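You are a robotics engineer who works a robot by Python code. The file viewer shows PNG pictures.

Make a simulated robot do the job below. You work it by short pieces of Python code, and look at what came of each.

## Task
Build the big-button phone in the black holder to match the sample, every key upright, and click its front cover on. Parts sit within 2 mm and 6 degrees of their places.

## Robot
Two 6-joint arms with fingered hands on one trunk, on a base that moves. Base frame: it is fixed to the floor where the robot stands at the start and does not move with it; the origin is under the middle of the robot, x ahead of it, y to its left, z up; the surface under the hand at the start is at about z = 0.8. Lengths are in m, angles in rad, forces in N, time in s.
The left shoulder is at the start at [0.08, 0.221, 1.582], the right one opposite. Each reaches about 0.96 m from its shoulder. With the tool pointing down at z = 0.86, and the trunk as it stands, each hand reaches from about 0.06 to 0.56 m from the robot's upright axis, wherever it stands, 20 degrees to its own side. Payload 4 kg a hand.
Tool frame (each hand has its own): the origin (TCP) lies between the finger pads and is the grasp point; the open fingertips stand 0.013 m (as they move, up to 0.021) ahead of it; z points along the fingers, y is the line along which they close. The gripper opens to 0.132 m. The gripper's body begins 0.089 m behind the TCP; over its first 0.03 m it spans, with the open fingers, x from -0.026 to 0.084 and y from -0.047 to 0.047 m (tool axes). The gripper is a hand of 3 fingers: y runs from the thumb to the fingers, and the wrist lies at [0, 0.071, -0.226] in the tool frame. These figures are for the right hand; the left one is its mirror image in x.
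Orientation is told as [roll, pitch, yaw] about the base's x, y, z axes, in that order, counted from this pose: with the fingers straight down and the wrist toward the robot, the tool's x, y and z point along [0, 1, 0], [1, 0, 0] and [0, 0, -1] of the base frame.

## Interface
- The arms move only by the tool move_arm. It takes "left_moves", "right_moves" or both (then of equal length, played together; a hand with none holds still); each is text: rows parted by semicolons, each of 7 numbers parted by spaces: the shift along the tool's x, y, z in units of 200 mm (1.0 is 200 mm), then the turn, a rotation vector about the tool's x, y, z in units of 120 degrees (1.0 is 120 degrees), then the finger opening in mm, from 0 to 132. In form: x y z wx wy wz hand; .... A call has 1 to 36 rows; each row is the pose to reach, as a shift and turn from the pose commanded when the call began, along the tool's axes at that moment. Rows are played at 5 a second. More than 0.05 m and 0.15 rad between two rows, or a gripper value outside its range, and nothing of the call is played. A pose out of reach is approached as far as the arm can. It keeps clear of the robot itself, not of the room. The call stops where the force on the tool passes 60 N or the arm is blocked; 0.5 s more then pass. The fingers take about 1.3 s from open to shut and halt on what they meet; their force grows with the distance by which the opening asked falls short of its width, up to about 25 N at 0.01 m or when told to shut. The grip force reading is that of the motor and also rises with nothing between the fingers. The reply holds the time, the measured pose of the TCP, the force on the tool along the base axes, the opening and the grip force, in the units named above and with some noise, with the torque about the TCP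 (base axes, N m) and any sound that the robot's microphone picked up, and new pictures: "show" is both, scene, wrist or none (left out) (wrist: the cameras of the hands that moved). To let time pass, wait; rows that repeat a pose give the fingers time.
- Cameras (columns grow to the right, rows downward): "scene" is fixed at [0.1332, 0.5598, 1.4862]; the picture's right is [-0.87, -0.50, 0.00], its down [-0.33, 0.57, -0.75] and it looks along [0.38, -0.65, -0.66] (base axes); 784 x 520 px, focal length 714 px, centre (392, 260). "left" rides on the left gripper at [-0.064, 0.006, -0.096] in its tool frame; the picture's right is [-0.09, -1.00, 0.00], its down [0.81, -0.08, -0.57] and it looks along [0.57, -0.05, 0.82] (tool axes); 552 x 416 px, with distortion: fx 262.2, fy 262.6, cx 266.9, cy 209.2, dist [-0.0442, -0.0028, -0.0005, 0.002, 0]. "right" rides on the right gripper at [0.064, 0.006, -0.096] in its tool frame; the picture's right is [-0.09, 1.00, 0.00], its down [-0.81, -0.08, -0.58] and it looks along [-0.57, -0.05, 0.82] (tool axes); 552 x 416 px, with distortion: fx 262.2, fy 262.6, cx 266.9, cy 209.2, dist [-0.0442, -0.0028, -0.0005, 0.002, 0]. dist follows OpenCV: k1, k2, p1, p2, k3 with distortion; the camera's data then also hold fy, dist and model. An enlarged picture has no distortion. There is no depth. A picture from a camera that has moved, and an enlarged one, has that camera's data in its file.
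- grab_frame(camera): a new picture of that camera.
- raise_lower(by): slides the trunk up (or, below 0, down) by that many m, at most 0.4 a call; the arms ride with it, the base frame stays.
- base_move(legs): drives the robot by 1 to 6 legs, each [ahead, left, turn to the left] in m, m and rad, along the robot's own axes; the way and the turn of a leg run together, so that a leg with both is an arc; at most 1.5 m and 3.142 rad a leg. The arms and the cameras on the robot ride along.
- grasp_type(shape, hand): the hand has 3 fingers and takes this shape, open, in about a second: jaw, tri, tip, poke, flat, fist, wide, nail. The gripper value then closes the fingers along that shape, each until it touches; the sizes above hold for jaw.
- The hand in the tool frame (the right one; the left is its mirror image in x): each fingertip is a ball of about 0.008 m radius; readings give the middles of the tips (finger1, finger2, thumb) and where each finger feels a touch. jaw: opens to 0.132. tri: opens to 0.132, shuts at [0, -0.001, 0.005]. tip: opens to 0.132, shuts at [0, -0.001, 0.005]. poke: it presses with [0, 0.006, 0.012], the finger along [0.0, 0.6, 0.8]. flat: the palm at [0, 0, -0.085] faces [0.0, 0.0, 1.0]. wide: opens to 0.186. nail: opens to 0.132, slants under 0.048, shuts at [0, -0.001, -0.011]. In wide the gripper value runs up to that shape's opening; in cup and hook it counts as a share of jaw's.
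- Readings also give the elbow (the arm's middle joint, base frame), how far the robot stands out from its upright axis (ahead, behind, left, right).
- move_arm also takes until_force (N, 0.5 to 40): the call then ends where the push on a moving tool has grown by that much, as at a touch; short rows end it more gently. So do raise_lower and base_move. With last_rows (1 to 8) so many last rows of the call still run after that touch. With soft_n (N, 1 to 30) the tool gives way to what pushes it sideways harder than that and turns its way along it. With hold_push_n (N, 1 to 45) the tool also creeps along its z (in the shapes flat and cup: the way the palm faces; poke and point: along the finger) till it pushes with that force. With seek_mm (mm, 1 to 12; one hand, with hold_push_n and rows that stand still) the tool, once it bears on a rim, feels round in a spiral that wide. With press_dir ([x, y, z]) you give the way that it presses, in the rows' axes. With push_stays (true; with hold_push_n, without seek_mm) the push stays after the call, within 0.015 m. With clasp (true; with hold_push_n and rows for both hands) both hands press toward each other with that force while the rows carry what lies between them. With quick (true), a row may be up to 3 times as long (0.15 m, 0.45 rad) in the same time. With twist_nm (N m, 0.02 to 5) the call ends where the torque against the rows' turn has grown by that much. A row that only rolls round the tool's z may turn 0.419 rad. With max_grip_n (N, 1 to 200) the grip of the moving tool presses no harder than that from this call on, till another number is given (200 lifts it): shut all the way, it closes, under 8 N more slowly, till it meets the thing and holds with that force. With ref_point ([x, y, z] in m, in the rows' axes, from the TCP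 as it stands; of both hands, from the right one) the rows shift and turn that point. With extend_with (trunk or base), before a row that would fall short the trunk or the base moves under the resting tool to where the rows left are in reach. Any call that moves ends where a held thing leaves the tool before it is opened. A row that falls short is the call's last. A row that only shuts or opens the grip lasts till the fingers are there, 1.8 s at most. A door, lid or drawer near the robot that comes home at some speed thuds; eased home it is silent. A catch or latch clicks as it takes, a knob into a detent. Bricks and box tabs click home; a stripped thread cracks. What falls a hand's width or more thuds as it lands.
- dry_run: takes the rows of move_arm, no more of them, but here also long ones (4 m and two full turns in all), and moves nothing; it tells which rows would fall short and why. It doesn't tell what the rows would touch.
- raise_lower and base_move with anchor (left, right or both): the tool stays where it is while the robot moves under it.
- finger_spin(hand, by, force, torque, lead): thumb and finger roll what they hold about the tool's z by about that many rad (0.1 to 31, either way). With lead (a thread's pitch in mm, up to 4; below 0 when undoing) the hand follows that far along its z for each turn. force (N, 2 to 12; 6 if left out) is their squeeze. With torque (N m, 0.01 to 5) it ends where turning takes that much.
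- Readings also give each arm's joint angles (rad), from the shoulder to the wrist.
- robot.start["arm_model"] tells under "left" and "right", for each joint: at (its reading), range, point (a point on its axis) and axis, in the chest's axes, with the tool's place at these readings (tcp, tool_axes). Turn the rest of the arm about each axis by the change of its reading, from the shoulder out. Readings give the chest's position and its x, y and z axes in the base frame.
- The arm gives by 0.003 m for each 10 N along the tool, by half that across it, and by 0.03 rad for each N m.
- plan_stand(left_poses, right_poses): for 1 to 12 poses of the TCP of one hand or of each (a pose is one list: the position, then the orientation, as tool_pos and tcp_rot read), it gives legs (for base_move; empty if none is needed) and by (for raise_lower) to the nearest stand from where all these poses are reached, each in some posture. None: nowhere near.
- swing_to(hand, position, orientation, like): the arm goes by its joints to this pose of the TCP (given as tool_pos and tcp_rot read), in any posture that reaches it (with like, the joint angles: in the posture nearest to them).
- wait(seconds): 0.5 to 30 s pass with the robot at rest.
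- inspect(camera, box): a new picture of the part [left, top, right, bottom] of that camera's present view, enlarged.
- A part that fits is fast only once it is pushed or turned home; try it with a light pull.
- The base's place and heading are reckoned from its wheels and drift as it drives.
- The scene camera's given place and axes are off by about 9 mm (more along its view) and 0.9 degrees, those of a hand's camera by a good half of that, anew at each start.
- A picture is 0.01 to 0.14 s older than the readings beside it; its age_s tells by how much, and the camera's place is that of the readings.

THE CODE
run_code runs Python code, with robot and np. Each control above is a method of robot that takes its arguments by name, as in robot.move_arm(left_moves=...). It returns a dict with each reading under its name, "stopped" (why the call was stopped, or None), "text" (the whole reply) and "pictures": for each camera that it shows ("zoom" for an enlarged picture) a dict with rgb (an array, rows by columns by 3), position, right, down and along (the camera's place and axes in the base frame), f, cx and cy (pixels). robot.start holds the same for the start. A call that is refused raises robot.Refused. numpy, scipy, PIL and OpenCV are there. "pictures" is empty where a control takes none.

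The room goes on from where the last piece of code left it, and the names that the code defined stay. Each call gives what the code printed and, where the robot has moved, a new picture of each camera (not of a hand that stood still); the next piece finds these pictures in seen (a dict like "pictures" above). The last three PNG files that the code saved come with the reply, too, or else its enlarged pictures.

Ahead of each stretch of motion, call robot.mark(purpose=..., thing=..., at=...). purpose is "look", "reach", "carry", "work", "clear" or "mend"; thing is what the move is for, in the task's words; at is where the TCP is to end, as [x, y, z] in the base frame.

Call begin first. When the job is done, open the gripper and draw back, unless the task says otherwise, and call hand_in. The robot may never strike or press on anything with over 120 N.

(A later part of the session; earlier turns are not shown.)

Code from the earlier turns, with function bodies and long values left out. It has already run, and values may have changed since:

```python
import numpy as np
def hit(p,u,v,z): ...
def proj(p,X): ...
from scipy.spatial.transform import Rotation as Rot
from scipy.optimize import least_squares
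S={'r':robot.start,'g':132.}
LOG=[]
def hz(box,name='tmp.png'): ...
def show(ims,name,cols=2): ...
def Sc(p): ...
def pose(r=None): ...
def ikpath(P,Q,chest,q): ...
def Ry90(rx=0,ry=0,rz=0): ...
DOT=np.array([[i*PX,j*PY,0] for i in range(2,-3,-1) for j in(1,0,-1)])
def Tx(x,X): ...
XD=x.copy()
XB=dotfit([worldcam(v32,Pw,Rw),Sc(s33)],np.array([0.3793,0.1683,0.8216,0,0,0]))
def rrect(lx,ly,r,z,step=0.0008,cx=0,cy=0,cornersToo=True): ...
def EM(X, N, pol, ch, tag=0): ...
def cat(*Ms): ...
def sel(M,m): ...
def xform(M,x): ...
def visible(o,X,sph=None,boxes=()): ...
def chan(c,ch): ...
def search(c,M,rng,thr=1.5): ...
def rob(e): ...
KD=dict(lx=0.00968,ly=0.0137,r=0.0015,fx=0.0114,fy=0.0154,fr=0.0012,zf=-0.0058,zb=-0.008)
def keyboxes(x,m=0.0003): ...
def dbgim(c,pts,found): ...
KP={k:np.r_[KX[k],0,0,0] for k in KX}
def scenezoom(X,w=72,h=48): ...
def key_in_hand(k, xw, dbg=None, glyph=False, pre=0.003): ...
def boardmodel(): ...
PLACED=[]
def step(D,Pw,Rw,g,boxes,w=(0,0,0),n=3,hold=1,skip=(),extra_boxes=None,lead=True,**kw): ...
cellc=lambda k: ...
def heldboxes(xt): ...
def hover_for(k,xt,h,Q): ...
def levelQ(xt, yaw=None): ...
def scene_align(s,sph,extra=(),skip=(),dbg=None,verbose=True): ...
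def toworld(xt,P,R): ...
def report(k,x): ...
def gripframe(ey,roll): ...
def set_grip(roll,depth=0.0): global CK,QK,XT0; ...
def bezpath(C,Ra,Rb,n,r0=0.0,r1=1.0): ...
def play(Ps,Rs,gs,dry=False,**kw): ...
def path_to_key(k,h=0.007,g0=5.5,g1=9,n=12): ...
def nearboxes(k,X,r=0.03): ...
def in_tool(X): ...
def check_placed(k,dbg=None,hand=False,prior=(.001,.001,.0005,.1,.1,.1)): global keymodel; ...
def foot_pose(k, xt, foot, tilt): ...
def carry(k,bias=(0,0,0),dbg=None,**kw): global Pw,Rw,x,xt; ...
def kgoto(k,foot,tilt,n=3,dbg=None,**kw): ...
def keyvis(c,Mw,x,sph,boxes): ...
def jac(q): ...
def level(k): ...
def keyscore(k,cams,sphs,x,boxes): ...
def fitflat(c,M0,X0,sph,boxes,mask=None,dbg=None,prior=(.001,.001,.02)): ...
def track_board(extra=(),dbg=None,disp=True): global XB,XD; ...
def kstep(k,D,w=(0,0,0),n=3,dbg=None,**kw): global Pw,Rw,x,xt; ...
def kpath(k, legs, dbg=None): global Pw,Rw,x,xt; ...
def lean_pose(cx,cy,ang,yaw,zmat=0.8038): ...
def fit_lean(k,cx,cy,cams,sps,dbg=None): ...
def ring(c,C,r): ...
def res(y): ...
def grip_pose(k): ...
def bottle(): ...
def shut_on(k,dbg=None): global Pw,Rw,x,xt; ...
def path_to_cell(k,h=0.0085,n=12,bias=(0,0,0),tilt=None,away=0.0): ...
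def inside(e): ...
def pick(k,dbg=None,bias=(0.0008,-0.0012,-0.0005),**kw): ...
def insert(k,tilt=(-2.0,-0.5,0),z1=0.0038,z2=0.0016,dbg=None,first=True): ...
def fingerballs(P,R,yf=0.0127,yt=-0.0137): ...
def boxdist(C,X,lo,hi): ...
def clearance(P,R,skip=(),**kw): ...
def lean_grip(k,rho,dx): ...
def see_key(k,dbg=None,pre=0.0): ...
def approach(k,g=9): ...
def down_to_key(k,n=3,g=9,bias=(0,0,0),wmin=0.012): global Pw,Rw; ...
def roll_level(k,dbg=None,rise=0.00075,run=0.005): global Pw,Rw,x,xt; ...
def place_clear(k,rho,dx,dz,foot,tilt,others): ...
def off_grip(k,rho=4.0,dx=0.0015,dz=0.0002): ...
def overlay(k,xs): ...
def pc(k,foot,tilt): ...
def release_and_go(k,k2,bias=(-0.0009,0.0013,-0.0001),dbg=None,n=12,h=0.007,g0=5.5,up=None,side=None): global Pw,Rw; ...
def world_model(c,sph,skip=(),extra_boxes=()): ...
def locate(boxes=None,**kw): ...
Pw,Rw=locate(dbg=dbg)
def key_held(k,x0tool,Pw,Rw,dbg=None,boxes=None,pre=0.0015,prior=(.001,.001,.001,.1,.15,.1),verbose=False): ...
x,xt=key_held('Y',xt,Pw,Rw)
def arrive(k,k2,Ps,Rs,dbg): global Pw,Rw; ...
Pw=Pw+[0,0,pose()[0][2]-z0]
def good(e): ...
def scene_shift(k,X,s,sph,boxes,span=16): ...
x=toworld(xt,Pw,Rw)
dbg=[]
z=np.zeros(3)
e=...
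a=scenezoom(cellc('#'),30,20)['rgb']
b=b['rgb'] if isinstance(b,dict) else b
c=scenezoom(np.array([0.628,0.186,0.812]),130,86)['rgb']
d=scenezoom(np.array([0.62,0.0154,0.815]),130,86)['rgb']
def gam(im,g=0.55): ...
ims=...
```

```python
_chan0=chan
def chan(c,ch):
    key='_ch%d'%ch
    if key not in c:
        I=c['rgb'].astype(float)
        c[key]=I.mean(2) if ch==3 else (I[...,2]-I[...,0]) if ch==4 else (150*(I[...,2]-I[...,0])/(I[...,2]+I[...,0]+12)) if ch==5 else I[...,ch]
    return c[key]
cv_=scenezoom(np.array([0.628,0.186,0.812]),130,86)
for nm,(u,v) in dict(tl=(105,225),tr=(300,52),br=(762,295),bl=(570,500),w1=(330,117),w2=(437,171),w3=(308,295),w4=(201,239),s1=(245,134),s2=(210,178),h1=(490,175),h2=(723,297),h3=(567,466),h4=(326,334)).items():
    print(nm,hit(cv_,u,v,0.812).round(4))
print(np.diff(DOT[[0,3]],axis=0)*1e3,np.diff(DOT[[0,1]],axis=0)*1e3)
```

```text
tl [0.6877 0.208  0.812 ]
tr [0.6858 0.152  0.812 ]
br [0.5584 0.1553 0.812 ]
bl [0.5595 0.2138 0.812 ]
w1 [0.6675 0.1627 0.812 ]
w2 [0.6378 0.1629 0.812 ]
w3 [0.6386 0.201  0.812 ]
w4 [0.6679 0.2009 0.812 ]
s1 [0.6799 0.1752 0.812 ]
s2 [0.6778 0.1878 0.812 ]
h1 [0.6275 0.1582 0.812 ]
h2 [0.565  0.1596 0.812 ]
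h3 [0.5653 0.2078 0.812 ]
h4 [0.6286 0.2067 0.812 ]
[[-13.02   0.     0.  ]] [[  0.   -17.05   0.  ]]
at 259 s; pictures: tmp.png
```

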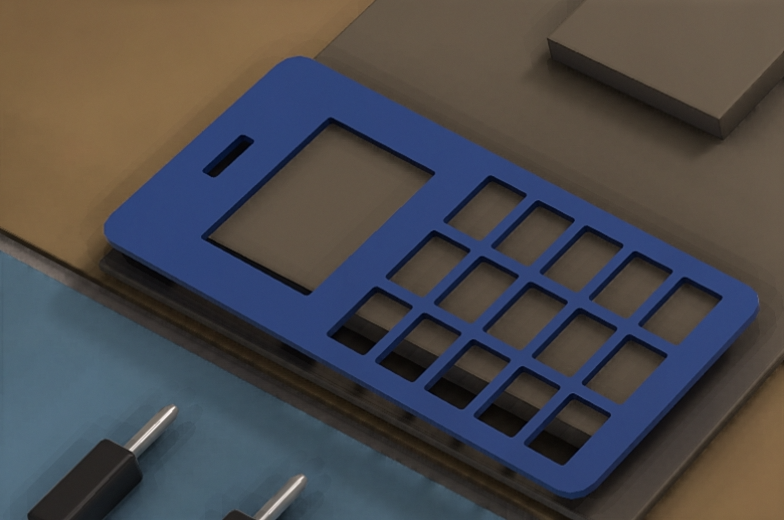

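```python
CD=dict(hx=0.0105,hy=0.0145,x0=-0.0385,x1=0.0915,w=0.058,r=0.005,wx=0.0562,wlx=0.030,wly=0.038,sx=0.0822,slx=0.003,sly=0.013,t=0.002,hr=0.001)
def cover_loops(d,z):
    L=[]
    X,N=rrect(d['x1']-d['x0'],d['w'],d['r'],z,cx=(d['x0']+d['x1'])/2,step=0.0008*(d['x1']-d['x0']-2*d['r'])/(0.12)*1.0001+1e-9);L.append((X,N,0,None))
    return L
def rr_fixed(lx,ly,r,z,cx,cy,nx,ny,corners=True):
    X=[];N=[]
    for (ax,ay,L,o,k) in [(1,0,ly,lx/2,ny),(-1,0,ly,lx/2,ny),(0,1,lx,ly/2,nx),(0,-1,lx,ly/2,nx)]:
        for t in np.linspace(-(L/2-r),L/2-r,k):X.append([cx+ax*o+abs(ay)*t,cy+ay*o+abs(ax)*t,z]);N.append([ax,ay,0])
    if corners:
        for a in(1,-1):
            for b in(1,-1):
                for t in(np.pi/8,np.pi/4,3*np.pi/8):
                    n=np.array([a*np.cos(t),b*np.sin(t),0]);X.append(np.array([cx+a*(lx/2-r),cy+b*(ly/2-r),z])+r*n);N.append(n)
    return np.array(X,float),np.array(N,float)
def cover_pts(d):
    # top edges: X, N (out of the material), tag, hole centre and half sizes
    out=[];X,N=rr_fixed(d['x1']-d['x0'],d['w'],d['r'],0,(d['x0']+d['x1'])/2,0,70,28);out.append((X,N,np.full(len(X),0),np.tile([0,0,9,9],(len(X),1))))
    H=[(d['hx'],d['hy'],d['hr']+.0005,c[0],c[1],5,7,1+i) for i,c in enumerate(DOT)]+[(d['wlx'],d['wly'],0.0015,d['wx'],0,18,22,20),(d['slx'],d['sly'],0.0012,d['sx'],0,2,8,21)]
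    for lx,ly,r,cx,cy,nx,ny,tag in H:
        X,N=rr_fixed(lx,ly,r,0,cx,cy,nx,ny,False);out.append((X,-N,np.full(len(X),tag),np.tile([cx,cy,lx/2,ly/2],(len(X),1))))
    return [np.concatenate([o[i] for o in out]) for i in range(4)]
def cover_model(d,x,o,keep=None):
    X,N,tag,H=cover_pts(d);Q=Rot.from_rotvec(x[3:]).as_matrix();ol=Q.T@(o-x[:3]);D=ol-X;D/=np.linalg.norm(D,axis=1)[:,None];f=(D*N).sum(1)
    Xb=X-[0,0,d['t']];up=Xb+D*(d['t']/D[:,2:]);free=(tag==0)|((np.abs(up[:,0]-H[:,0])<H[:,2]-0.0004)&(np.abs(up[:,1]-H[:,1])<H[:,3]-0.0004))
    if keep is None:keep=[f<0.02,f>0.25,(f>0.12)&free]
    Ms=[]
    for m,P_,ch,kind in[(keep[0],X,5,0),(keep[1],X,2,1),(keep[2],Xb,5,2)]:
        M=EM(P_[m],N[m],-1,ch);M['tag']=tag[m];M['kind']=np.full(m.sum(),kind);Ms.append(M)
    return cat(*Ms),keep
def fitcover(cams,x0,d0,free=(),idx=(0,1,2,3,4,5),prior=(.004,.004,.004,.03,.03,.1),rngs=(14,7,3.5,2.5),sph=None,boxes=(),dbg=None,mask=None,verbose=True):
    x=x0.copy();d=dict(d0);idx=list(idx)
    for rg in rngs:
        O=[]
        for j,c in enumerate(cams):
            for ch in(2,5):chan(c,ch)
            M,keep=cover_model(d,x,c['position']);Mw=xform(M,x);m=visible(c['position'],Mw['X'],None if sph is None else sph[j],boxes)
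            if mask is not None:m&=mask(M,Mw,c)
            m=np.flatnonzero(m)
            if len(m)==0:continue
            U,n,ok,g=search(c,sel(Mw,m),rg,thr=1.2)
            if ok.any():O.append((c,keep,m[ok],U[ok],n[ok],M))
        def un(y):
            z=x.copy();z[idx]=y[:len(idx)];e=dict(d);e.update(zip(free,y[len(idx):]));return z,e
        def f(y):
            z,e=un(y);R_=[]
            for c,keep,m,U,n,M in O:
                X=(cover_model(e,z,c['position'],keep)[0] if free else M)['X'][m];R_.append(rob(((proj(c,Tx(z,X))-U)*n).sum(1)/0.7))
            return np.concatenate(R_+[(y[:len(idx)]-x0[idx])/np.array(prior)[idx],(y[len(idx):]-[d0[k] for k in free])/0.002])
        y0=np.r_[x[idx],[d[k] for k in free]];s=least_squares(f,y0,x_scale=np.r_[np.array([1e-3]*3+[.02]*3)[idx],[1e-3]*len(free)]);x,d=un(s.x)
    sd=np.sqrt(np.diag(np.linalg.inv(s.jac.T@s.jac)));S['qc']=(np.abs(s.fun[:-len(y0)])<1.1).mean()
    if verbose:print('  cover n',[len(o[2]) for o in O],'inl %.2f'%S['qc'],'pos',(x[:3]*1e3).round(2),'deg',np.degrees(x[3:]).round(2),'sd',(sd[:len(idx)]*1e3).round(2))
    if free:print({k:round(float(d[k])*1e3,2) for k in free})
    if dbg is not None:
        for c,keep,m,U,n,M in O:dbg.append(dbgim(c,proj(c,Tx(x,cover_model(d,x,c['position'],keep)[0]['X'][m])),U))
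    return x,d
XC=np.array([0.5965,0.1831,0.812,0,0,-0.02])
dbg=[]
XC,_=fitcover([cv_],XC,CD,idx=(0,1,5),rngs=(10,6,4))
cams=[scenezoom(Tx(XC,[0.058,0,0]),84,56),scenezoom(Tx(XC,[-0.003,0,0]),90,60)]
XC,CD=fitcover(cams,XC,CD,free=('hx','hy','x0','x1','w','r','wx','wlx','wly','sx','slx','sly','t'),dbg=dbg,rngs=(12,7,4,2.5))
show(dbg,'a.png',2)
```

```text
cover n [962] inl 0.77 pos [596.92 183.12 812.  ] deg [ 0.    0.   -1.28] sd [0.01 0.01 0.31]
  cover n [556, 785] inl 0.92 pos [595.96 183.92 813.38] deg [ 0.1  -0.13 -1.14] sd [0.18 0.15 0.27 0.56 0.62 0.34]
{'hx': 10.55, 'hy': 14.56, 'x0': -39.15, 'x1': 91.06, 'w': 58.31, 'r': 5.62, 'wx': 56.05, 'wlx': 30.0, 'wly': 38.03, 'sx': 81.7, 'slx': 3.54, 'sly': 11.84, 't': 1.94}
at 259 s; pictures: tmp.png, a.png
```

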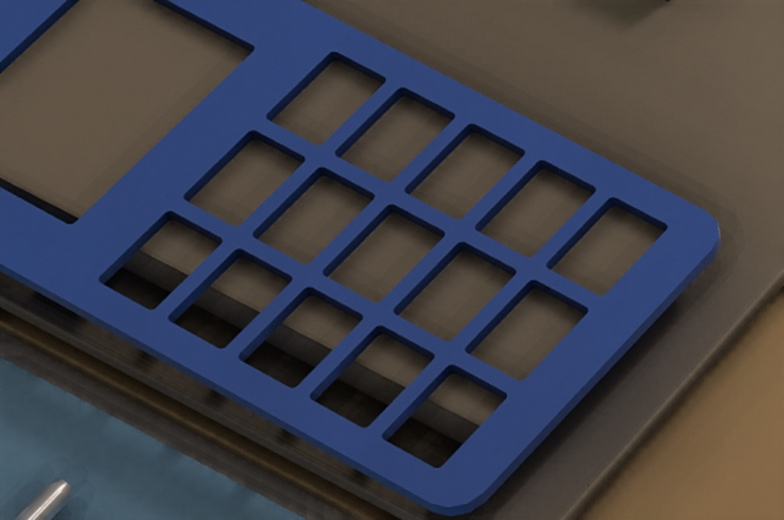

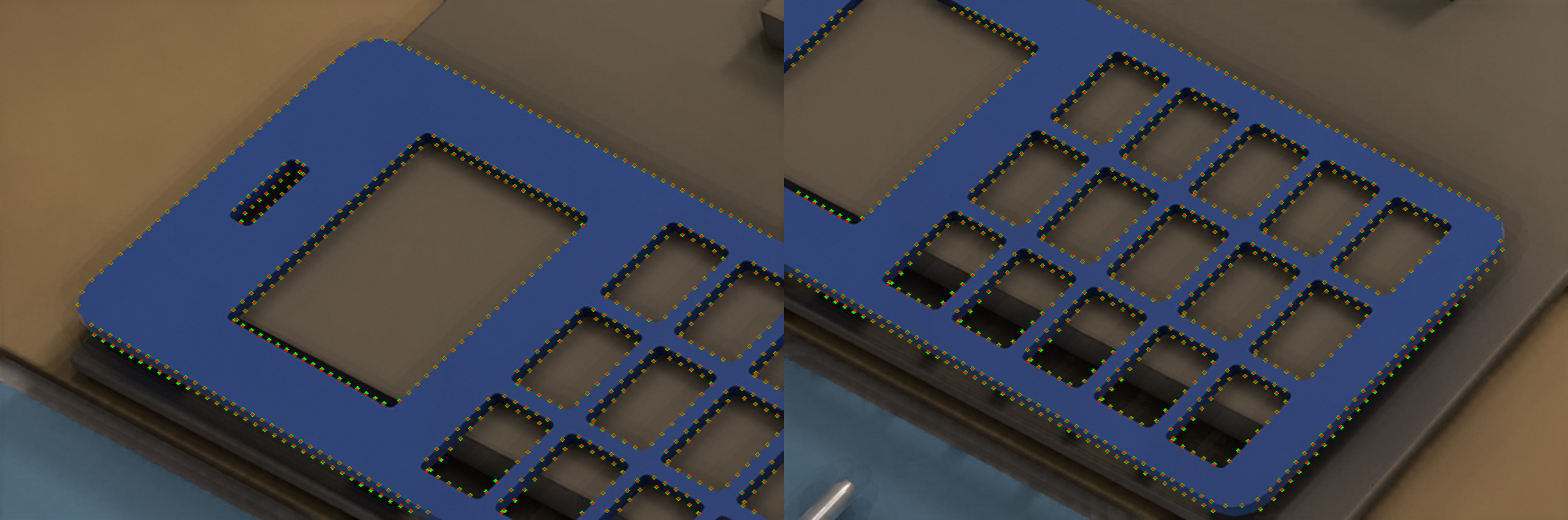

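```python
print([k for k in LOG[-1].keys()])
for i,r in enumerate(LOG):
    w=r.get('left_width',r.get('left_opening',None))
    t=np.array(r['left_fingertips'])
    if t[0,1]>0.016: print(i,'t %.0f'%r.get('time',r.get('t',0)),w,(t*1e3).round(1).tolist(),r.get('left_touch'),np.round(r['left_tool_pos'],4))
```

```text
['stopped', 'text', 't', 'left_tool_pos', 'left_tcp_rot', 'left_wrist_force', 'left_torque', 'left_grip_width', 'left_gripper_force', 'left_shape', 'left_fingertips', 'left_touch', 'left_joint angles', 'left_elbow', 'right_tool_pos', 'right_tcp_rot', 'right_wrist_force', 'right_torque', 'right_grip_width', 'right_gripper_force', 'right_shape', 'right_fingertips', 'right_joint angles', 'right_elbow', "left joints allow a turn about the tool's z of", 'trunk travel left (down, up)', 'robot x, y, heading', 'stands out', 'chest position', 'chest axes', 'pictures']
0 t 7 None [[-12.0, 23.7, -10.8], [11.2, 22.6, -10.5], [-0.5, -23.9, -11.7]] None [0.4942 0.07   0.9499]
1 t 12 None [[-12.3, 19.4, 4.7], [12.3, 18.0, 5.3], [0.8, -19.5, 4.0]] None [0.4976 0.0673 0.9489]
2 t 16 None [[-11.3, 17.7, 4.8], [12.3, 18.0, 5.3], [0.0, -19.0, 3.7]] None [0.5102 0.0623 0.8313]
3 t 18 None [[-11.3, 17.7, 4.8], [12.3, 18.0, 5.3], [0.0, -19.0, 3.7]] [None, None, [-0.0007, -0.0198, 0.0148]] [0.51   0.0646 0.8181]
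8 t 26 None [[-12.1, 19.7, 4.7], [11.7, 18.1, 5.0], [0.2, -19.4, 3.8]] None [0.5092 0.0638 0.8389]
12 t 31 None [[-11.8, 23.0, 5.1], [12.8, 22.7, 4.7], [-0.1, -24.3, 3.3]] None [0.5088 0.0599 0.8467]
13 t 37 None [[-13.0, 17.4, -10.5], [12.6, 17.4, -11.4], [0.5, -17.2, -11.4]] None [0.5082 0.059  0.8183]
22 t 54 None [[-11.6, 31.4, -10.0], [11.8, 31.2, -10.4], [-0.2, -33.1, -11.7]] None [0.5094 0.0106 0.8212]
23 t 57 None [[-11.6, 23.2, -10.2], [11.9, 23.5, -11.7], [-0.4, -25.4, -11.6]] [[-0.0116, 0.019, -0.0032], [0.0118, 0.0189, -0.0041], [-0.0002, -0.024, -0.0021]] [0.5104 0.0104 0.807 ]
24 t 58 None [[-11.6, 23.2, -10.2], [11.9, 23.5, -11.7], [-0.4, -25.4, -11.6]] [[-0.0109, 0.0182, -0.0048], [0.0119, 0.0179, -0.0039], [0.0002, -0.0237, -0.0009]] [0.5098 0.0111 0.8217]
25 t 61 None [[-11.6, 23.2, -10.2], [11.9, 23.5, -11.7], [-0.4, -25.4, -11.6]] [[-0.0114, 0.0185, -0.004], [0.0118, 0.0175, -0.0038], [-0.0008, -0.0245, -0.0012]] [0.4345 0.1672 0.832 ]
26 t 62 None [[-11.6, 23.2, -10.2], [11.9, 23.5, -11.7], [-0.4, -25.4, -11.6]] [[-0.0108, 0.0179, -0.0037], [0.0119, 0.0188, -0.0041], [0.0002, -0.0241, -0.0022]] [0.4371 0.165  0.823 ]
27 t 62 None [[-11.6, 23.2, -10.2], [11.9, 23.5, -11.7], [-0.4, -25.4, -11.6]] [[-0.0112, 0.0179, -0.0045], [0.0114, 0.0179, -0.0038], [0.0004, -0.0242, -0.0024]] [0.4378 0.1658 0.8217]
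28 t 64 None [[-12.0, 30.2, -10.4], [12.2, 29.3, -10.8], [0.1, -31.6, -12.6]] None [0.4373 0.1654 0.8383]
29 t 70 None [[-12.4, 28.2, -11.6], [11.5, 27.4, -10.2], [-0.2, -29.5, -13.2]] [[-0.0119, 0.0227, -0.0065], [0.0123, 0.0234, -0.006], [0.0005, -0.0303, -0.0033]] [0.6273 0.0991 0.8084]
30 t 72 None [[-12.1, 26.5, -11.4], [13.0, 26.3, -11.0], [-0.2, -29.5, -13.2]] [[-0.0118, 0.0231, -0.0038], [0.0124, 0.0236, -0.0039], [0.0001, -0.0286, -0.0027]] [0.6268 0.0982 0.8252]
31 t 76 None [[-12.1, 26.5, -11.4], [13.0, 26.3, -11.0], [-0.2, -29.5, -13.2]] [[-0.0133, 0.0236, -0.0044], [0.0123, 0.0234, -0.0024], [0.0007, -0.0293, -0.0022]] [0.3799 0.1682 0.8301]
32 t 77 None [[-12.1, 26.5, -11.4], [13.0, 26.3, -11.0], [-0.2, -29.5, -13.2]] [[-0.0127, 0.0228, -0.0045], [0.0117, 0.0226, -0.0029], [0.0007, -0.0297, -0.0025]] [0.3804 0.1647 0.8251]
33 t 78 None [[-12.1, 26.5, -11.4], [13.0, 26.3, -11.0], [-0.2, -29.5, -13.2]] [[-0.0124, 0.0237, -0.0041], [0.0127, 0.0224, -0.003], [-0.001, -0.0289, -0.0031]] [0.3811 0.1652 0.8227]
34 t 79 None [[-11.8, 30.2, -10.8], [12.4, 29.8, -11.3], [0.1, -31.7, -11.9]] [None, None, [-0.002, -0.0327, -0.0007]] [0.3804 0.1639 0.8222]
35 t 80 None [[-11.8, 30.2, -10.8], [12.1, 31.3, -11.7], [1.1, -32.9, -11.9]] None [0.3809 0.1651 0.8352]
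at 259 s; pictures: none, as the robot has not moved
```

```python
s0=Sc(robot.grab_frame(camera='scene')['pictures']['scene'])
for nm,(u,v,z) in dict(rack=(123,392,0.802),rack2=(0,490,0.802),sign=(217,305,0.802),sign2=(258,272,0.802),plug=(158,414,0.805)).items():print(nm,hit(s0,u,v,z).round(3))
XG=0.038
def cover_grip(X,dz=0.0033):
    return Tx(X,[XG,0.0015,-dz]),Ry90(0,0,X[5])
Pg,Qg=cover_grip(XC);print(Pg)
q=np.array(S['r']['left_joint angles']);ch=np.array(S['r']['chest position']);print(ch,S['r']['right_tool_pos'],S['r']['right_tcp_rot'],S['r']['trunk travel left (down, up)'])
for cz in(1.47,1.46,1.45,1.44,1.43):
    c2=ch.copy();c2[2]=cz
    q1,e1=ikpath(Pg+[0.001,0,-0.002],Qg,c2,q);q2,e2=ikpath(Tx(XB,[XG,0.0015,0.0012]),Ry90(),c2,q)
    print(cz,np.round(q1,2),np.round(e1,4),np.round(q2,2),np.round(e2,4))
print([(j['range']) for j in robot.start['arm_model']['left']['joints']] if 'joints' in robot.start['arm_model']['left'] else robot.start['arm_model']['left'])
for i in (29,31):print(LOG[i]['left_joint angles'],LOG[i]['chest position'],LOG[i]['left_tcp_rot'],LOG[i]['right_tool_pos'])
```

```text
rack [0.712 0.236 0.802]
rack2 [0.728 0.401 0.802]
sign [0.712 0.059 0.802]
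sign2 [ 0.706 -0.025  0.802]
plug [0.648 0.24  0.805]
[0.634  0.1847 0.8102]
[ 0.0033 -0.0007  1.551 ] [0.639, -0.2351, 0.9821] [0.0, 0.004, 0.001] [-0.803, 0.037]
1.47 [-0.19  0.69  0.    0.47 -0.7  -1.36 -1.18] 0.0 [-0.34 -0.05  0.    1.6  -0.66 -1.77 -1.29] 0.0
1.46 [-0.19  0.65  0.    0.58 -0.7  -1.41 -1.22] 0.0 [-0.34 -0.06  0.    1.63 -0.67 -1.79 -1.31] 0.0
1.45 [-0.19  0.62  0.    0.66 -0.69 -1.45 -1.26] 0.0 [-0.34 -0.06  0.    1.66 -0.67 -1.81 -1.33] 0.0
1.44 [-0.19  0.6   0.    0.73 -0.69 -1.49 -1.29] 0.0 [-0.34 -0.06  0.    1.69 -0.68 -1.84 -1.35] 0.0
1.43 [-0.19  0.58  0.    0.79 -0.69 -1.52 -1.31] 0.0 [-0.34 -0.06  0.    1.72 -0.68 -1.86 -1.37] 0.0
{'at': [0.11729, 0.74787, 0.0, 0.58119, -0.08343, -2.01987, -0.12654], 'range': [[-1.8675, 1.8675], [-1.15192, 2.16421], [0.0, 0.0], [0.03491, 2.56563], [-2.86234, 2.86234], [-2.00713, 2.00713], [-3.00197, 3.00197]], 'point': [[0.0736, 0.2205, 0.1041], [0.074, 0.2206, 0.0005], [0.1503, 0.2295, -0.0817], [0.3558, 0.2537, -0.2476], [0.4525, 0.2651, -0.3103], [0.677, 0.2916, -0.3651], [0.6323, 0.2916, -0.419]], 'axis': [[-0.0038, -0.0002, 1.0], [0.1171, -0.9931, 0.0003], [0.0, 0.0, 0.0], [0.1171, -0.9931, 0.0003], [-0.9651, -0.1137, 0.2357], [0.0972, -0.992, -0.0807], [0.638, -0.0001, 0.7701]], 'slides': [False, False, False, False, False, False, False], 'tcp': [0.6077, 0.2916, -0.5911], 'tool_axes': [[0.0, 1.0, 0.0002], [1.0, 0.0, 0.0063], [0.0063, 0.0002, -1.0]]}
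[-0.353, 0.672, 0.0, 0.6, -0.679, -1.573, -1.108] [0.0047, -0.0011, 1.4399] [0.0, 0.037, -1.567] [0.6388, -0.2364, 0.8719]
[-0.412, -0.152, 0.0, 1.805, -0.709, -1.899, -1.314] [0.0039, -0.0001, 1.4406] [-0.002, 0.034, -1.577] [0.6384, -0.2361, 0.8721]
at 259 s; pictures: none, as the robot has not moved
```

```python
Pg,Qg=cover_grip(XC,0.0029)
Ph=Pg+[0,0,0.110]
P1=Pw+[0,-0.0007,0.0008]
C=[P1,P1+[0,0,0.045],P1+[0.01,0,0.07],Ph+[-0.08,0,0.01],Ph]
n=15
Ps,Rs=bezpath(C,Rw,Qg,n,0.2,0.85);gs=[4.6 if i<3 else 47.5 for i in range(n)]
Ps=[P1]+Ps;Rs=[Rw]+Rs;gs=[4.6]+gs
print(np.round([p[2] for p in Ps],4))
if play(Ps,Rs,gs,dry=True):
    robot.mark(purpose='clear',thing='key hash',at=[float(v) for v in P1])
    play([Pw],[Rw],[4.6])
    a=scenezoom(cellc('#'),45,30)['rgb']
    robot.mark(purpose='reach',thing='front cover',at=[float(v) for v in Pg])
    play(Ps,Rs,gs)
    KP['#']=np.r_[cellc('#'),XB[3:]];PLACED.append('#');Pw,Rw=Ps[-1],Rs[-1]
    dbg=[a]
    for kk in PLACED:
        y=check_placed(kk,dbg if kk=='#' else None);KP[kk]=np.r_[y[:2],cellc(kk)[2],XB[3:5],y[5]]
    dbg.append(scenezoom(np.array([0.405,0.169,0.824]),180,120)['rgb'])
    show(dbg,'a.png',2)
```

```text
[0.8283 0.8306 0.8361 0.8474 0.8643 0.8811 0.8945 0.905  0.9128 0.9181 0.9211 0.9222 0.922  0.9214 0.9208 0.9206]
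every row is in reach
t 260.1 stop None pos [0.3623, 0.1528, 0.8249] rot [0.135, 0.0, -1.418] F [-0.9, -1.0, 2.2] w 0.0039 gf 0.0 q [-0.497, -0.164, 0.0, 1.478, -0.614, -1.677, -0.82] chest 1.551
t 264.6 stop None pos [0.6355, 0.1865, 0.9195] rot [0.002, -0.007, -1.585] F [0.1, -0.7, 0.9] w 0.047 gf 0.0 q [-0.187, 0.562, 0.0, 0.808, -0.682, -1.52, -1.309] chest 1.5499
  placed 4 inl 0.92 top - seat [ 0.45  0.07 -0.1 ] deg [ 0.1  0.  -0.3]
  placed 7 inl 0.88 top - seat [ 0.29 -0.01 -0.16] deg [0.1 0.2 1.1]
  placed 5 inl 0.78 top - seat [-0.01  0.05 -0.2 ] deg [0.3 0.  0.1]
  placed G inl 0.96 top - seat [ 0.35 -0.03 -0.03] deg [0.4 0.  0.5]
  placed 3 inl 0.72 top - seat [-0.09 -0.15 -0.05] deg [0.3 0.1 0.2]
  placed 8 inl 0.79 top - seat [-0.08  0.05 -0.17] deg [ 0.3  0.3 -0. ]
  placed * inl 0.99 top - seat [ 0.38  0.14 -0.08] deg [ 0.4  0.  -0.3]
  placed 1 inl 0.82 top - seat [ 0.37  0.05 -0.02] deg [0.3 0.  0.5]
  placed 9 inl 0.83 top - seat [ 0.33  0.14 -0.06] deg [ 0.   0.2 -0.4]
  placed 2 inl 0.77 top - seat [ 0.43  0.04 -0.07] deg [ 0.3  0.2 -0.1]
  placed Y inl 0.69 top - seat [0.49 0.13 0.06] deg [ 0.4 -0.6  0. ]
  placed 0 inl 0.95 top - seat [-0.01  0.14 -0.16] deg [ 0.3  0.2 -0.5]
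  placed R inl 0.84 top - seat [ 0.23 -0.12 -0.23] deg [-0.1  1.5  0.1]
  placed 6 inl 0.95 top - seat [ 0.38  0.1  -0.07] deg [ 0.2  0.1 -0.3]
  placed # inl 0.83 top - seat [-0.06  0.13 -0.11] deg [ 0.3  0.4 -0.3]
at 265 s; pictures: scene, left, tmp.png, a.png
```

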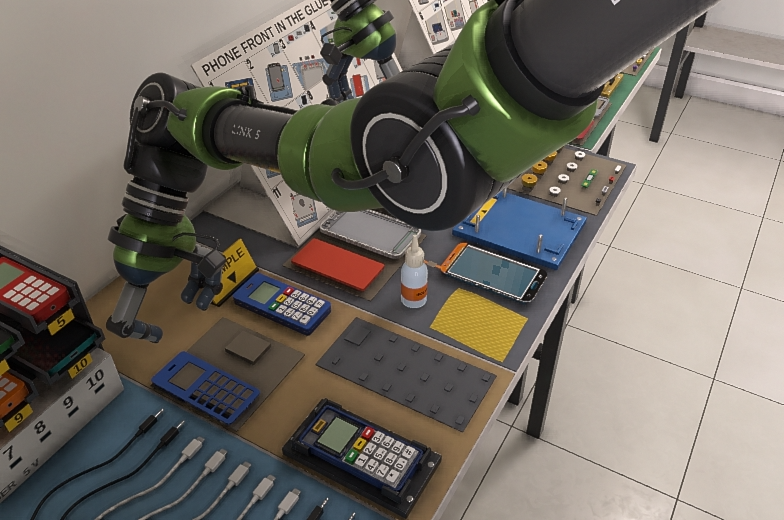

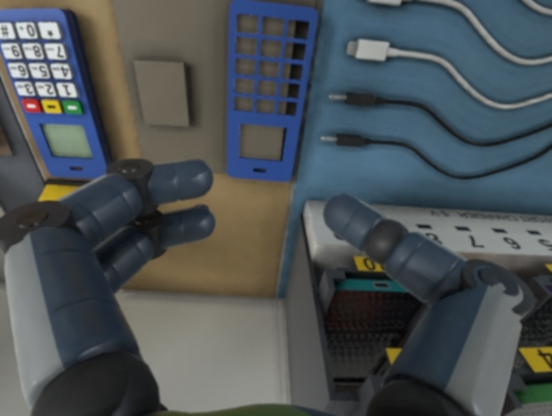

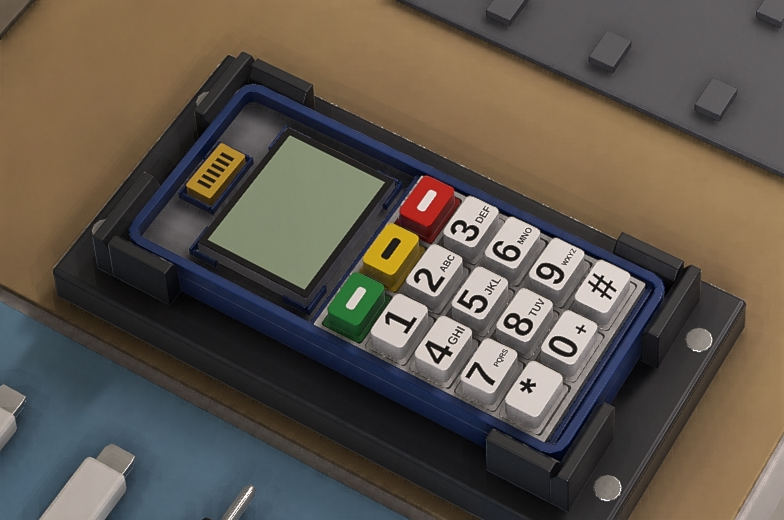

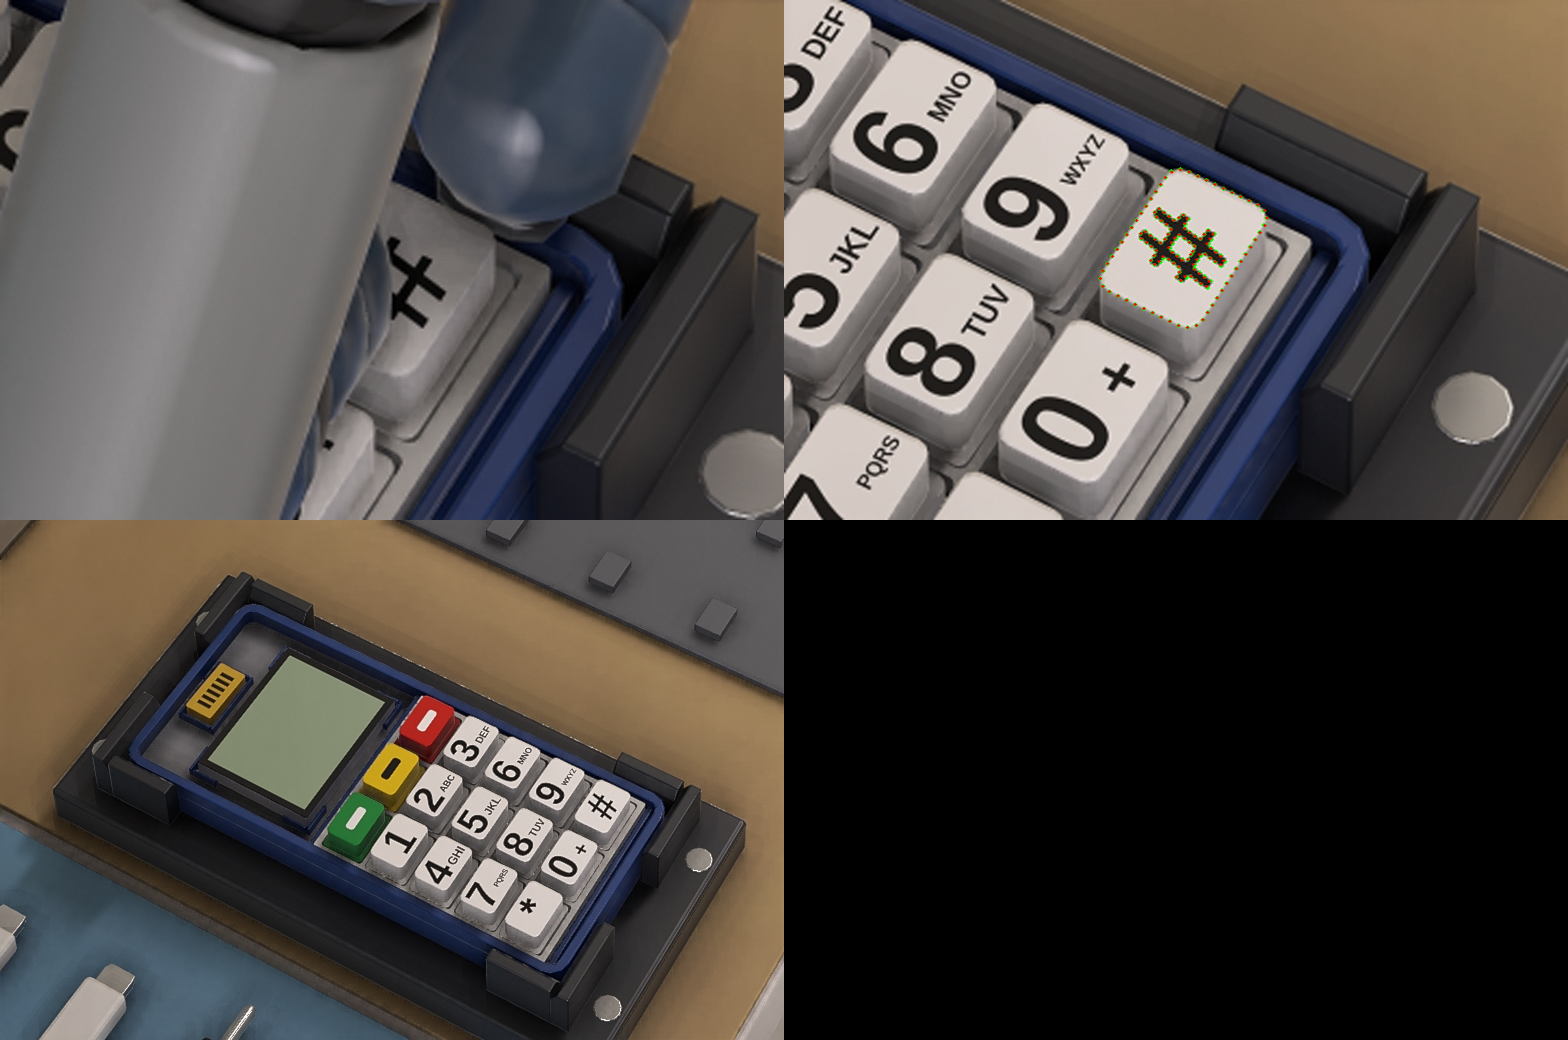

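```python
dbg=[]
XS=np.array([0.3786,0.1687,0.8243,0,0,0.0])
cams=[scenezoom(Tx(XS,[0.06,0,0]),105,70),scenezoom(Tx(XS,[-0.008,0,0]),114,76)]
X,N=rr_fixed(CD['x1']-CD['x0'],CD['w'],CD['r'],0,(CD['x0']+CD['x1'])/2,0,70,28)
for c in cams:
    im=dbgim(c,proj(c,Tx(XS,X)),[]);dbg.append(im)
P_,R_=pose()
dbg.append(hz([0,0,130,190])['rgb']);dbg.append(hz([190,0,360,190])['rgb'])
show(dbg,'a.png',2)
a=scenezoom(P_+R_@[0,0.03,-0.004],54,36);b=scenezoom(P_+R_@[0,-0.033,-0.006],54,36)
show([gam(a['rgb']),gam(b['rgb'])],'b.png',2)
print(S['r']['left_fingertips'])
```

```text
[[-0.0124, 0.0322, -0.0114], [0.0117, 0.0308, -0.0109], [0.0, -0.0332, -0.0119]]
at 265 s; pictures: a.png, tmp.png, b.png
```

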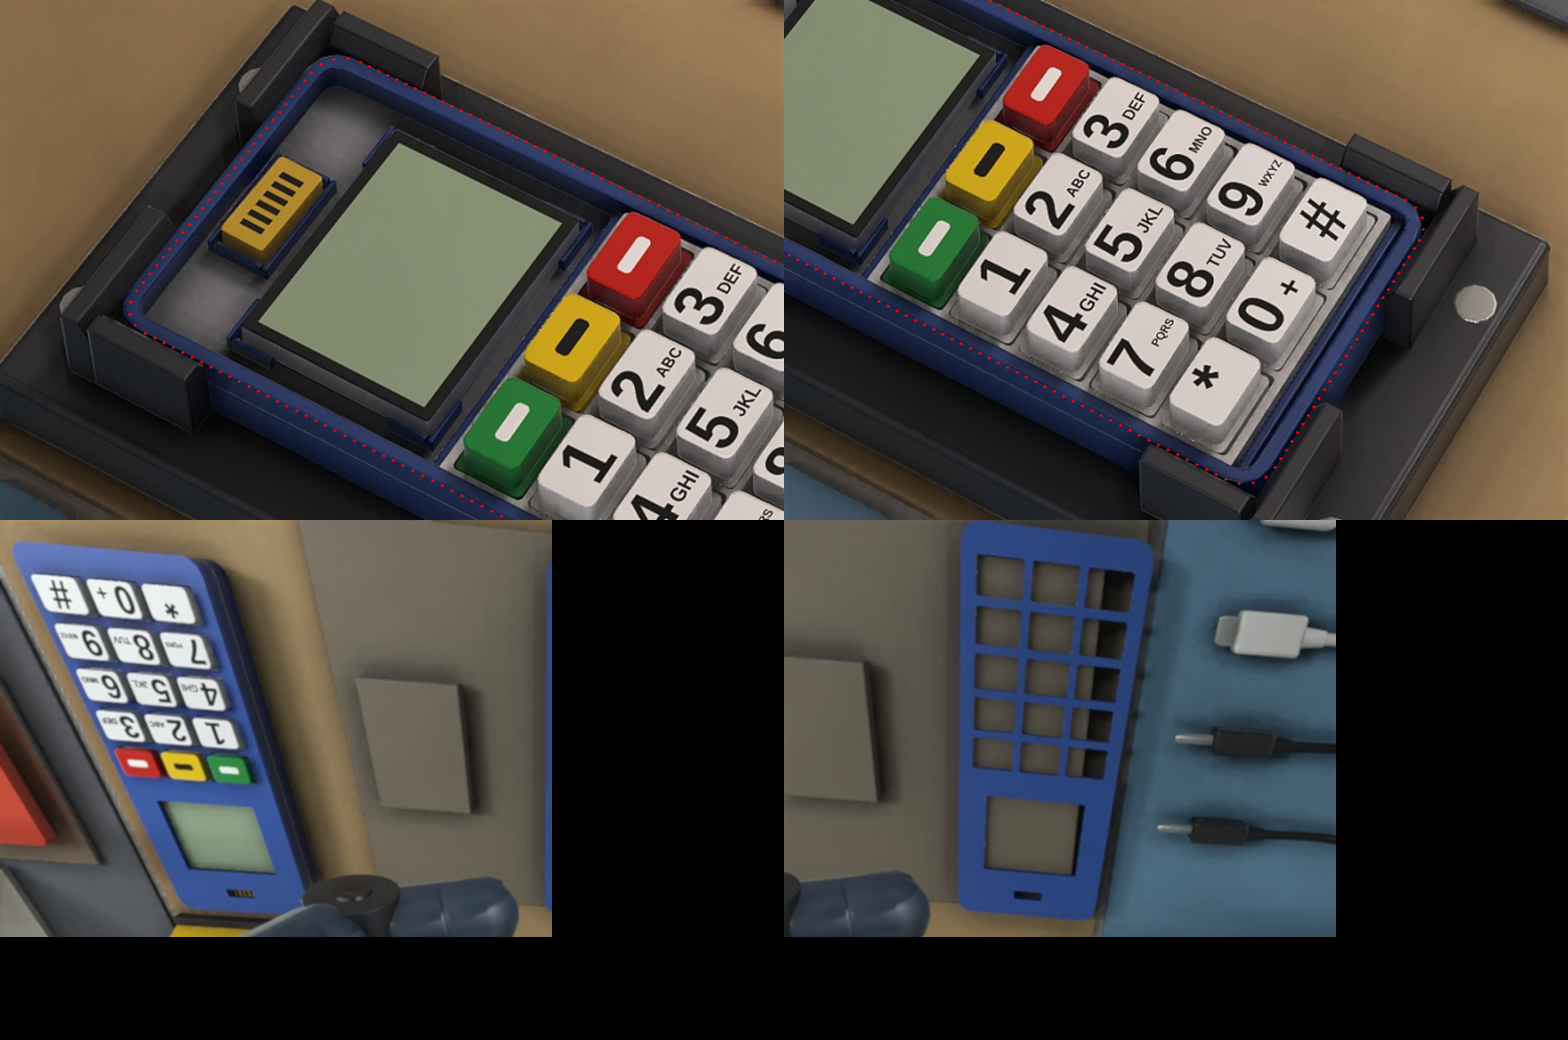

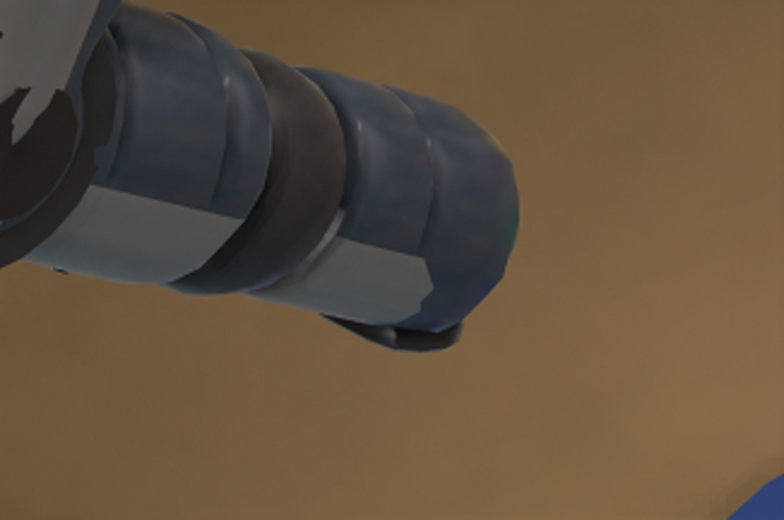

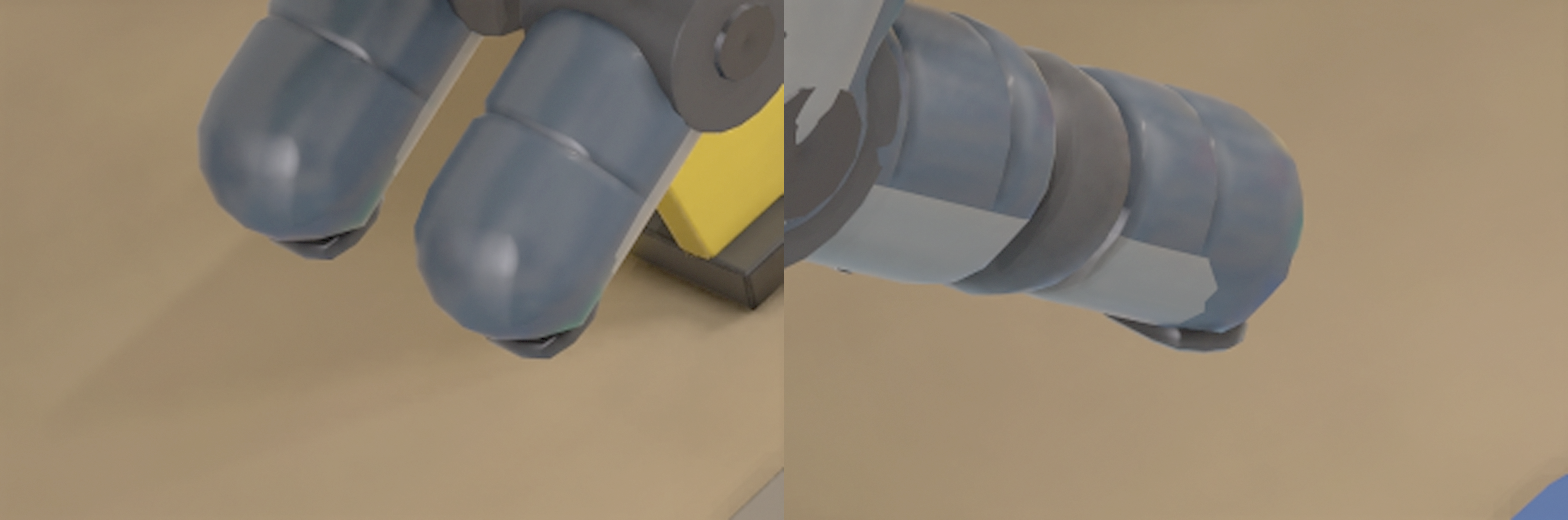

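```python
def fitshell(X0,cams,dbg=None,sph=None):
    X,N=rr_fixed(CD['x1']-CD['x0'],CD['w'],CD['r'],0,(CD['x0']+CD['x1'])/2,0,70,28)
    far=(N@np.array([-0.27,0.39,0]))<-0.02
    M=EM(X[far],N[far],-1,5);x=X0.copy()
    for rg in(14,7,3):
        O=[]
        for c in cams:
            chan(c,5);Mw=xform(M,x);m=np.flatnonzero(visible(c['position'],Mw['X'],sph,[b for k in PLACED for b in keyboxes(KP[k],0.0005)]))
            U,n,ok,g=search(c,sel(Mw,m),rg);O.append((c,M['X'][m][ok],U[ok],n[ok]))
        def full(y):z=x.copy();z[[0,1,5]]=y;return z
        s=least_squares(lambda y:np.concatenate([rob(((proj(c,Tx(full(y),X_))-U)*n).sum(1)/0.7) for c,X_,U,n in O]),x[[0,1,5]],x_scale=[1e-3,1e-3,.02]);x=full(s.x)
    print('  shell',(x[:3]*1e3).round(2),'yaw deg %.2f'%np.degrees(x[5]),'inl %.2f'%(np.abs(s.fun)<1.1).mean())
    if dbg is not None:
        for c,X_,U,n in O:dbg.append(dbgim(c,proj(c,Tx(x,X)),U))
    return x
dbg=[]
for z in(0.8243,0.825,0.8257):
    X0=XS.copy();X0[2]=z;X0[:2]+=np.array([0.0008,-0.0008])-(z-0.8243)*np.array([0.41,-0.59]);xs=fitshell(X0,cams,dbg if z==0.825 else None)
print('keys mean',np.mean([KP[k][:3] for k in PLACED],0)*1e3,XB[:3]*1e3,XD[:3]*1e3-[56.05,0,0])
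sm=scenezoom(np.array([0.62,0.0154,0.815]),130,86)
Xs=np.r_[hit(sm,449,273,0.8195),0,0,0]
print(Xs)
mk=lambda M,Mw,c:((M['tag']==0)|(M['tag']>=20))&(M['kind']==0)
Xs[:2]+=[0.002,-0.002];Xs[2]=0.8175
Xs,_=fitcover([sm],Xs,CD,idx=(0,1,5),mask=mk,rngs=(16,8,4,2.5),dbg=dbg);print(Xs)
show(dbg,'a.png',2)
```

```text
shell [379.73 168.7  824.3 ] yaw deg -0.03 inl 0.84
  shell [379.38 169.12 825.  ] yaw deg -0.01 inl 0.83
  shell [379.03 169.56 825.7 ] yaw deg -0.02 inl 0.83
keys mean [379.3216 169.4075 829.4531] [379.0803 169.3462 821.5531] [379.2817 168.6472 824.1117]
[0.6042 0.0159 0.8195 0.     0.     0.    ]
  cover n [121] inl 0.95 pos [606.49  17.42 817.5 ] deg [0. 0. 0.] sd [0.04 0.03 0.71]
[0.6065 0.0174 0.8175 0.     0.     0.    ]
at 265 s; pictures: tmp.png, a.png
```

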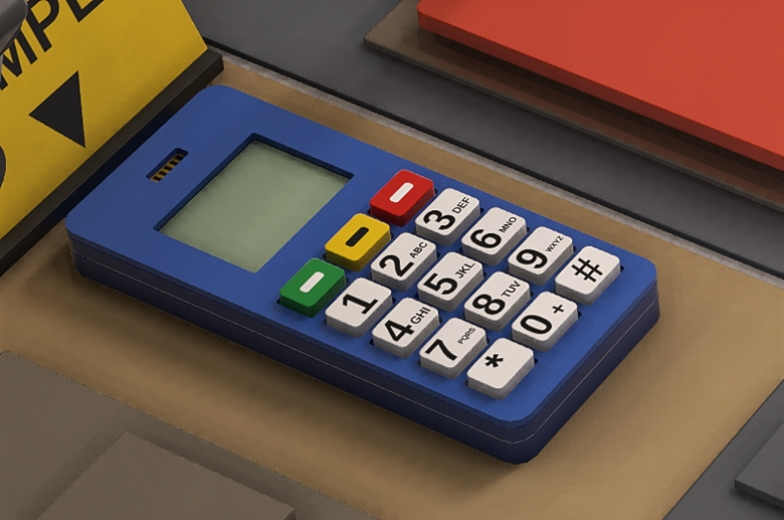

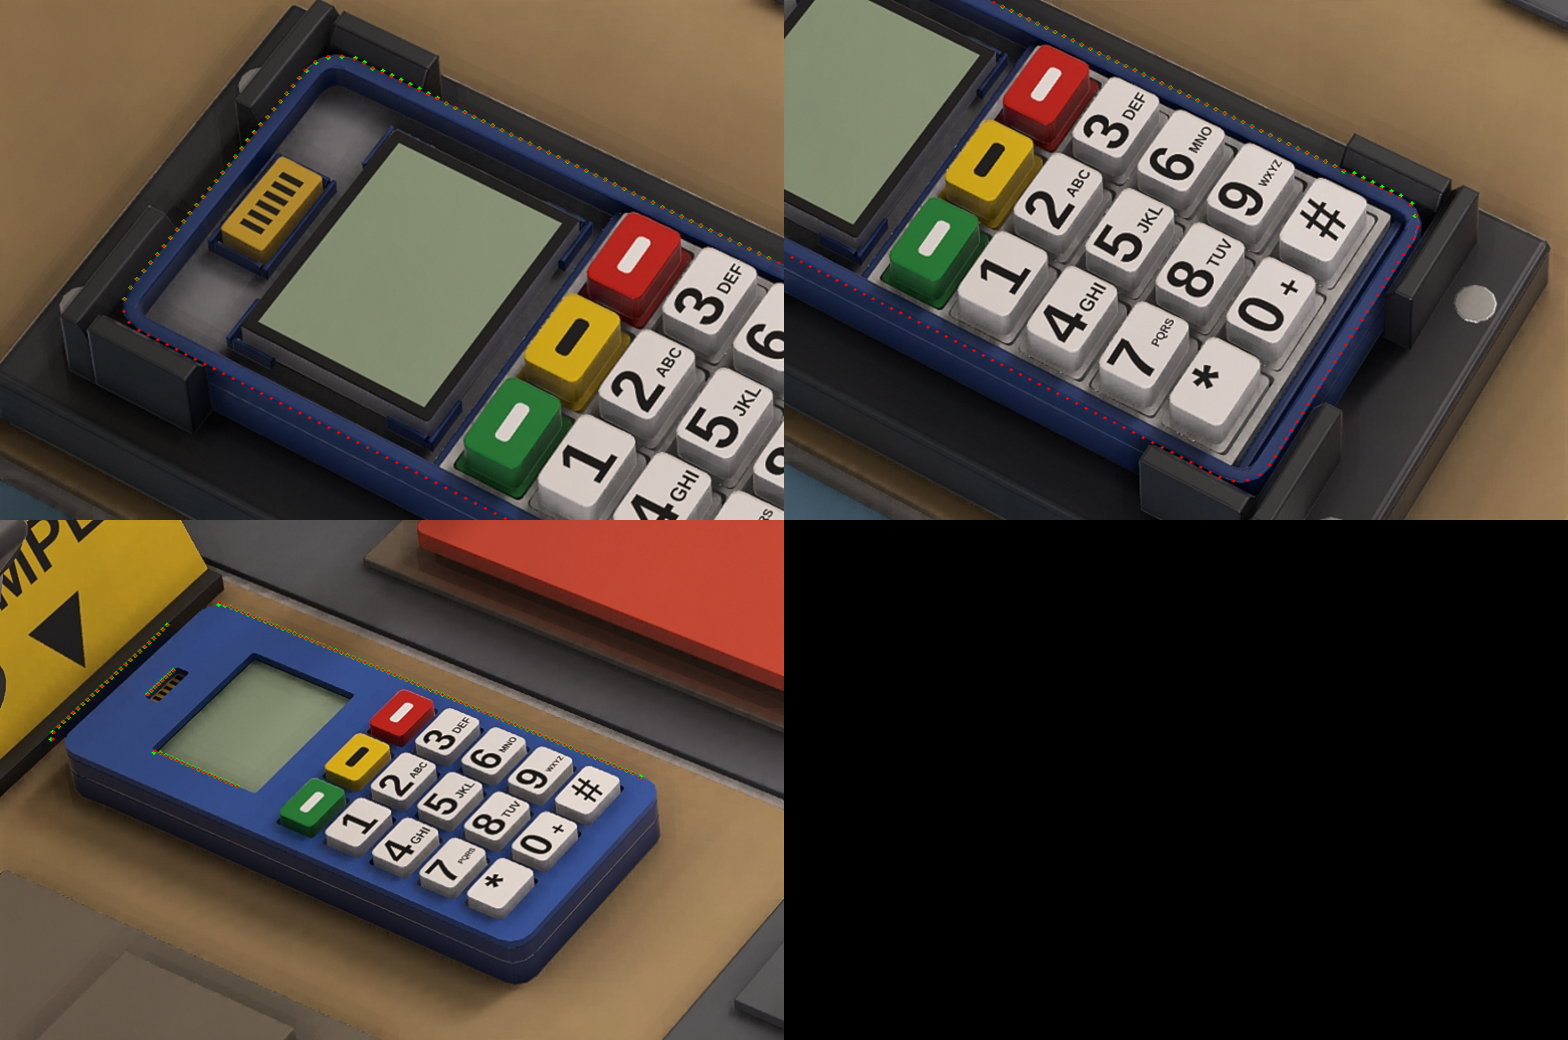

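```python
XS=np.array([0.37938,0.16912,0.825,0,0,0])
dbg=[]
Xs=np.array([0.6025,0.0174,0.8175,0,0,0])
mk=lambda M,Mw,c:((M['tag']==0)&(M['kind']<2))|((M['tag']>=20)&(M['kind']<2))
Xs,_=fitcover([sm],Xs,CD,idx=(0,1,5),mask=mk,rngs=(6,4,2.5),dbg=dbg);print(Xs)
# key tops of the white keys on the sample: only the height is free
Xk=[];Nk=[]
for i in range(3,15):
    X,N=rrect(KD['lx']-0.0002,KD['ly']-0.0002,KD['r'],0,cx=DOT[i][0],cy=DOT[i][1],cornersToo=False);m=(N[:,0]>0.5)|(N[:,1]<-0.5);Xk.append(X[m]);Nk.append(N[m])
Mk=EM(np.concatenate(Xk),np.concatenate(Nk),-1,0)
def protrusion(c,Xc,h0=0.0025,dbg=None,sph=None):
    y=np.array([0,0,h0]);chan(c,0)
    for rg in(7,4,2.5):
        Mw=xform(dict(Mk,X=Mk['X']+y),Xc);m=np.flatnonzero(visible(c['position'],Mw['X'],sph));U,n,ok,g=search(c,sel(Mw,m),rg);X_=Mk['X'][m][ok];U=U[ok];n=n[ok]
        s=least_squares(lambda v:np.r_[rob(((proj(c,Tx(Xc,X_+v))-U)*n).sum(1)/0.7),v[:2]/0.00001],y,x_scale=1e-3);y=s.x
    if dbg is not None:dbg.append(dbgim(c,proj(c,Tx(Xc,X_+y)),U))
    print('  keys above the cover mm',(y*1e3).round(2),'n',len(U));return y
protrusion(sm,Xs,dbg=dbg)
show(dbg,'a.png',2)
```

```text
cover n [307] inl 0.91 pos [603.08  17.27 817.5 ] deg [0.   0.   0.05] sd [0.03 0.03 0.54]
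[0.6031 0.0173 0.8175 0.     0.     0.0008]
  keys above the cover mm [-0.   -0.    2.94] n 276
at 265 s; pictures: a.png
```

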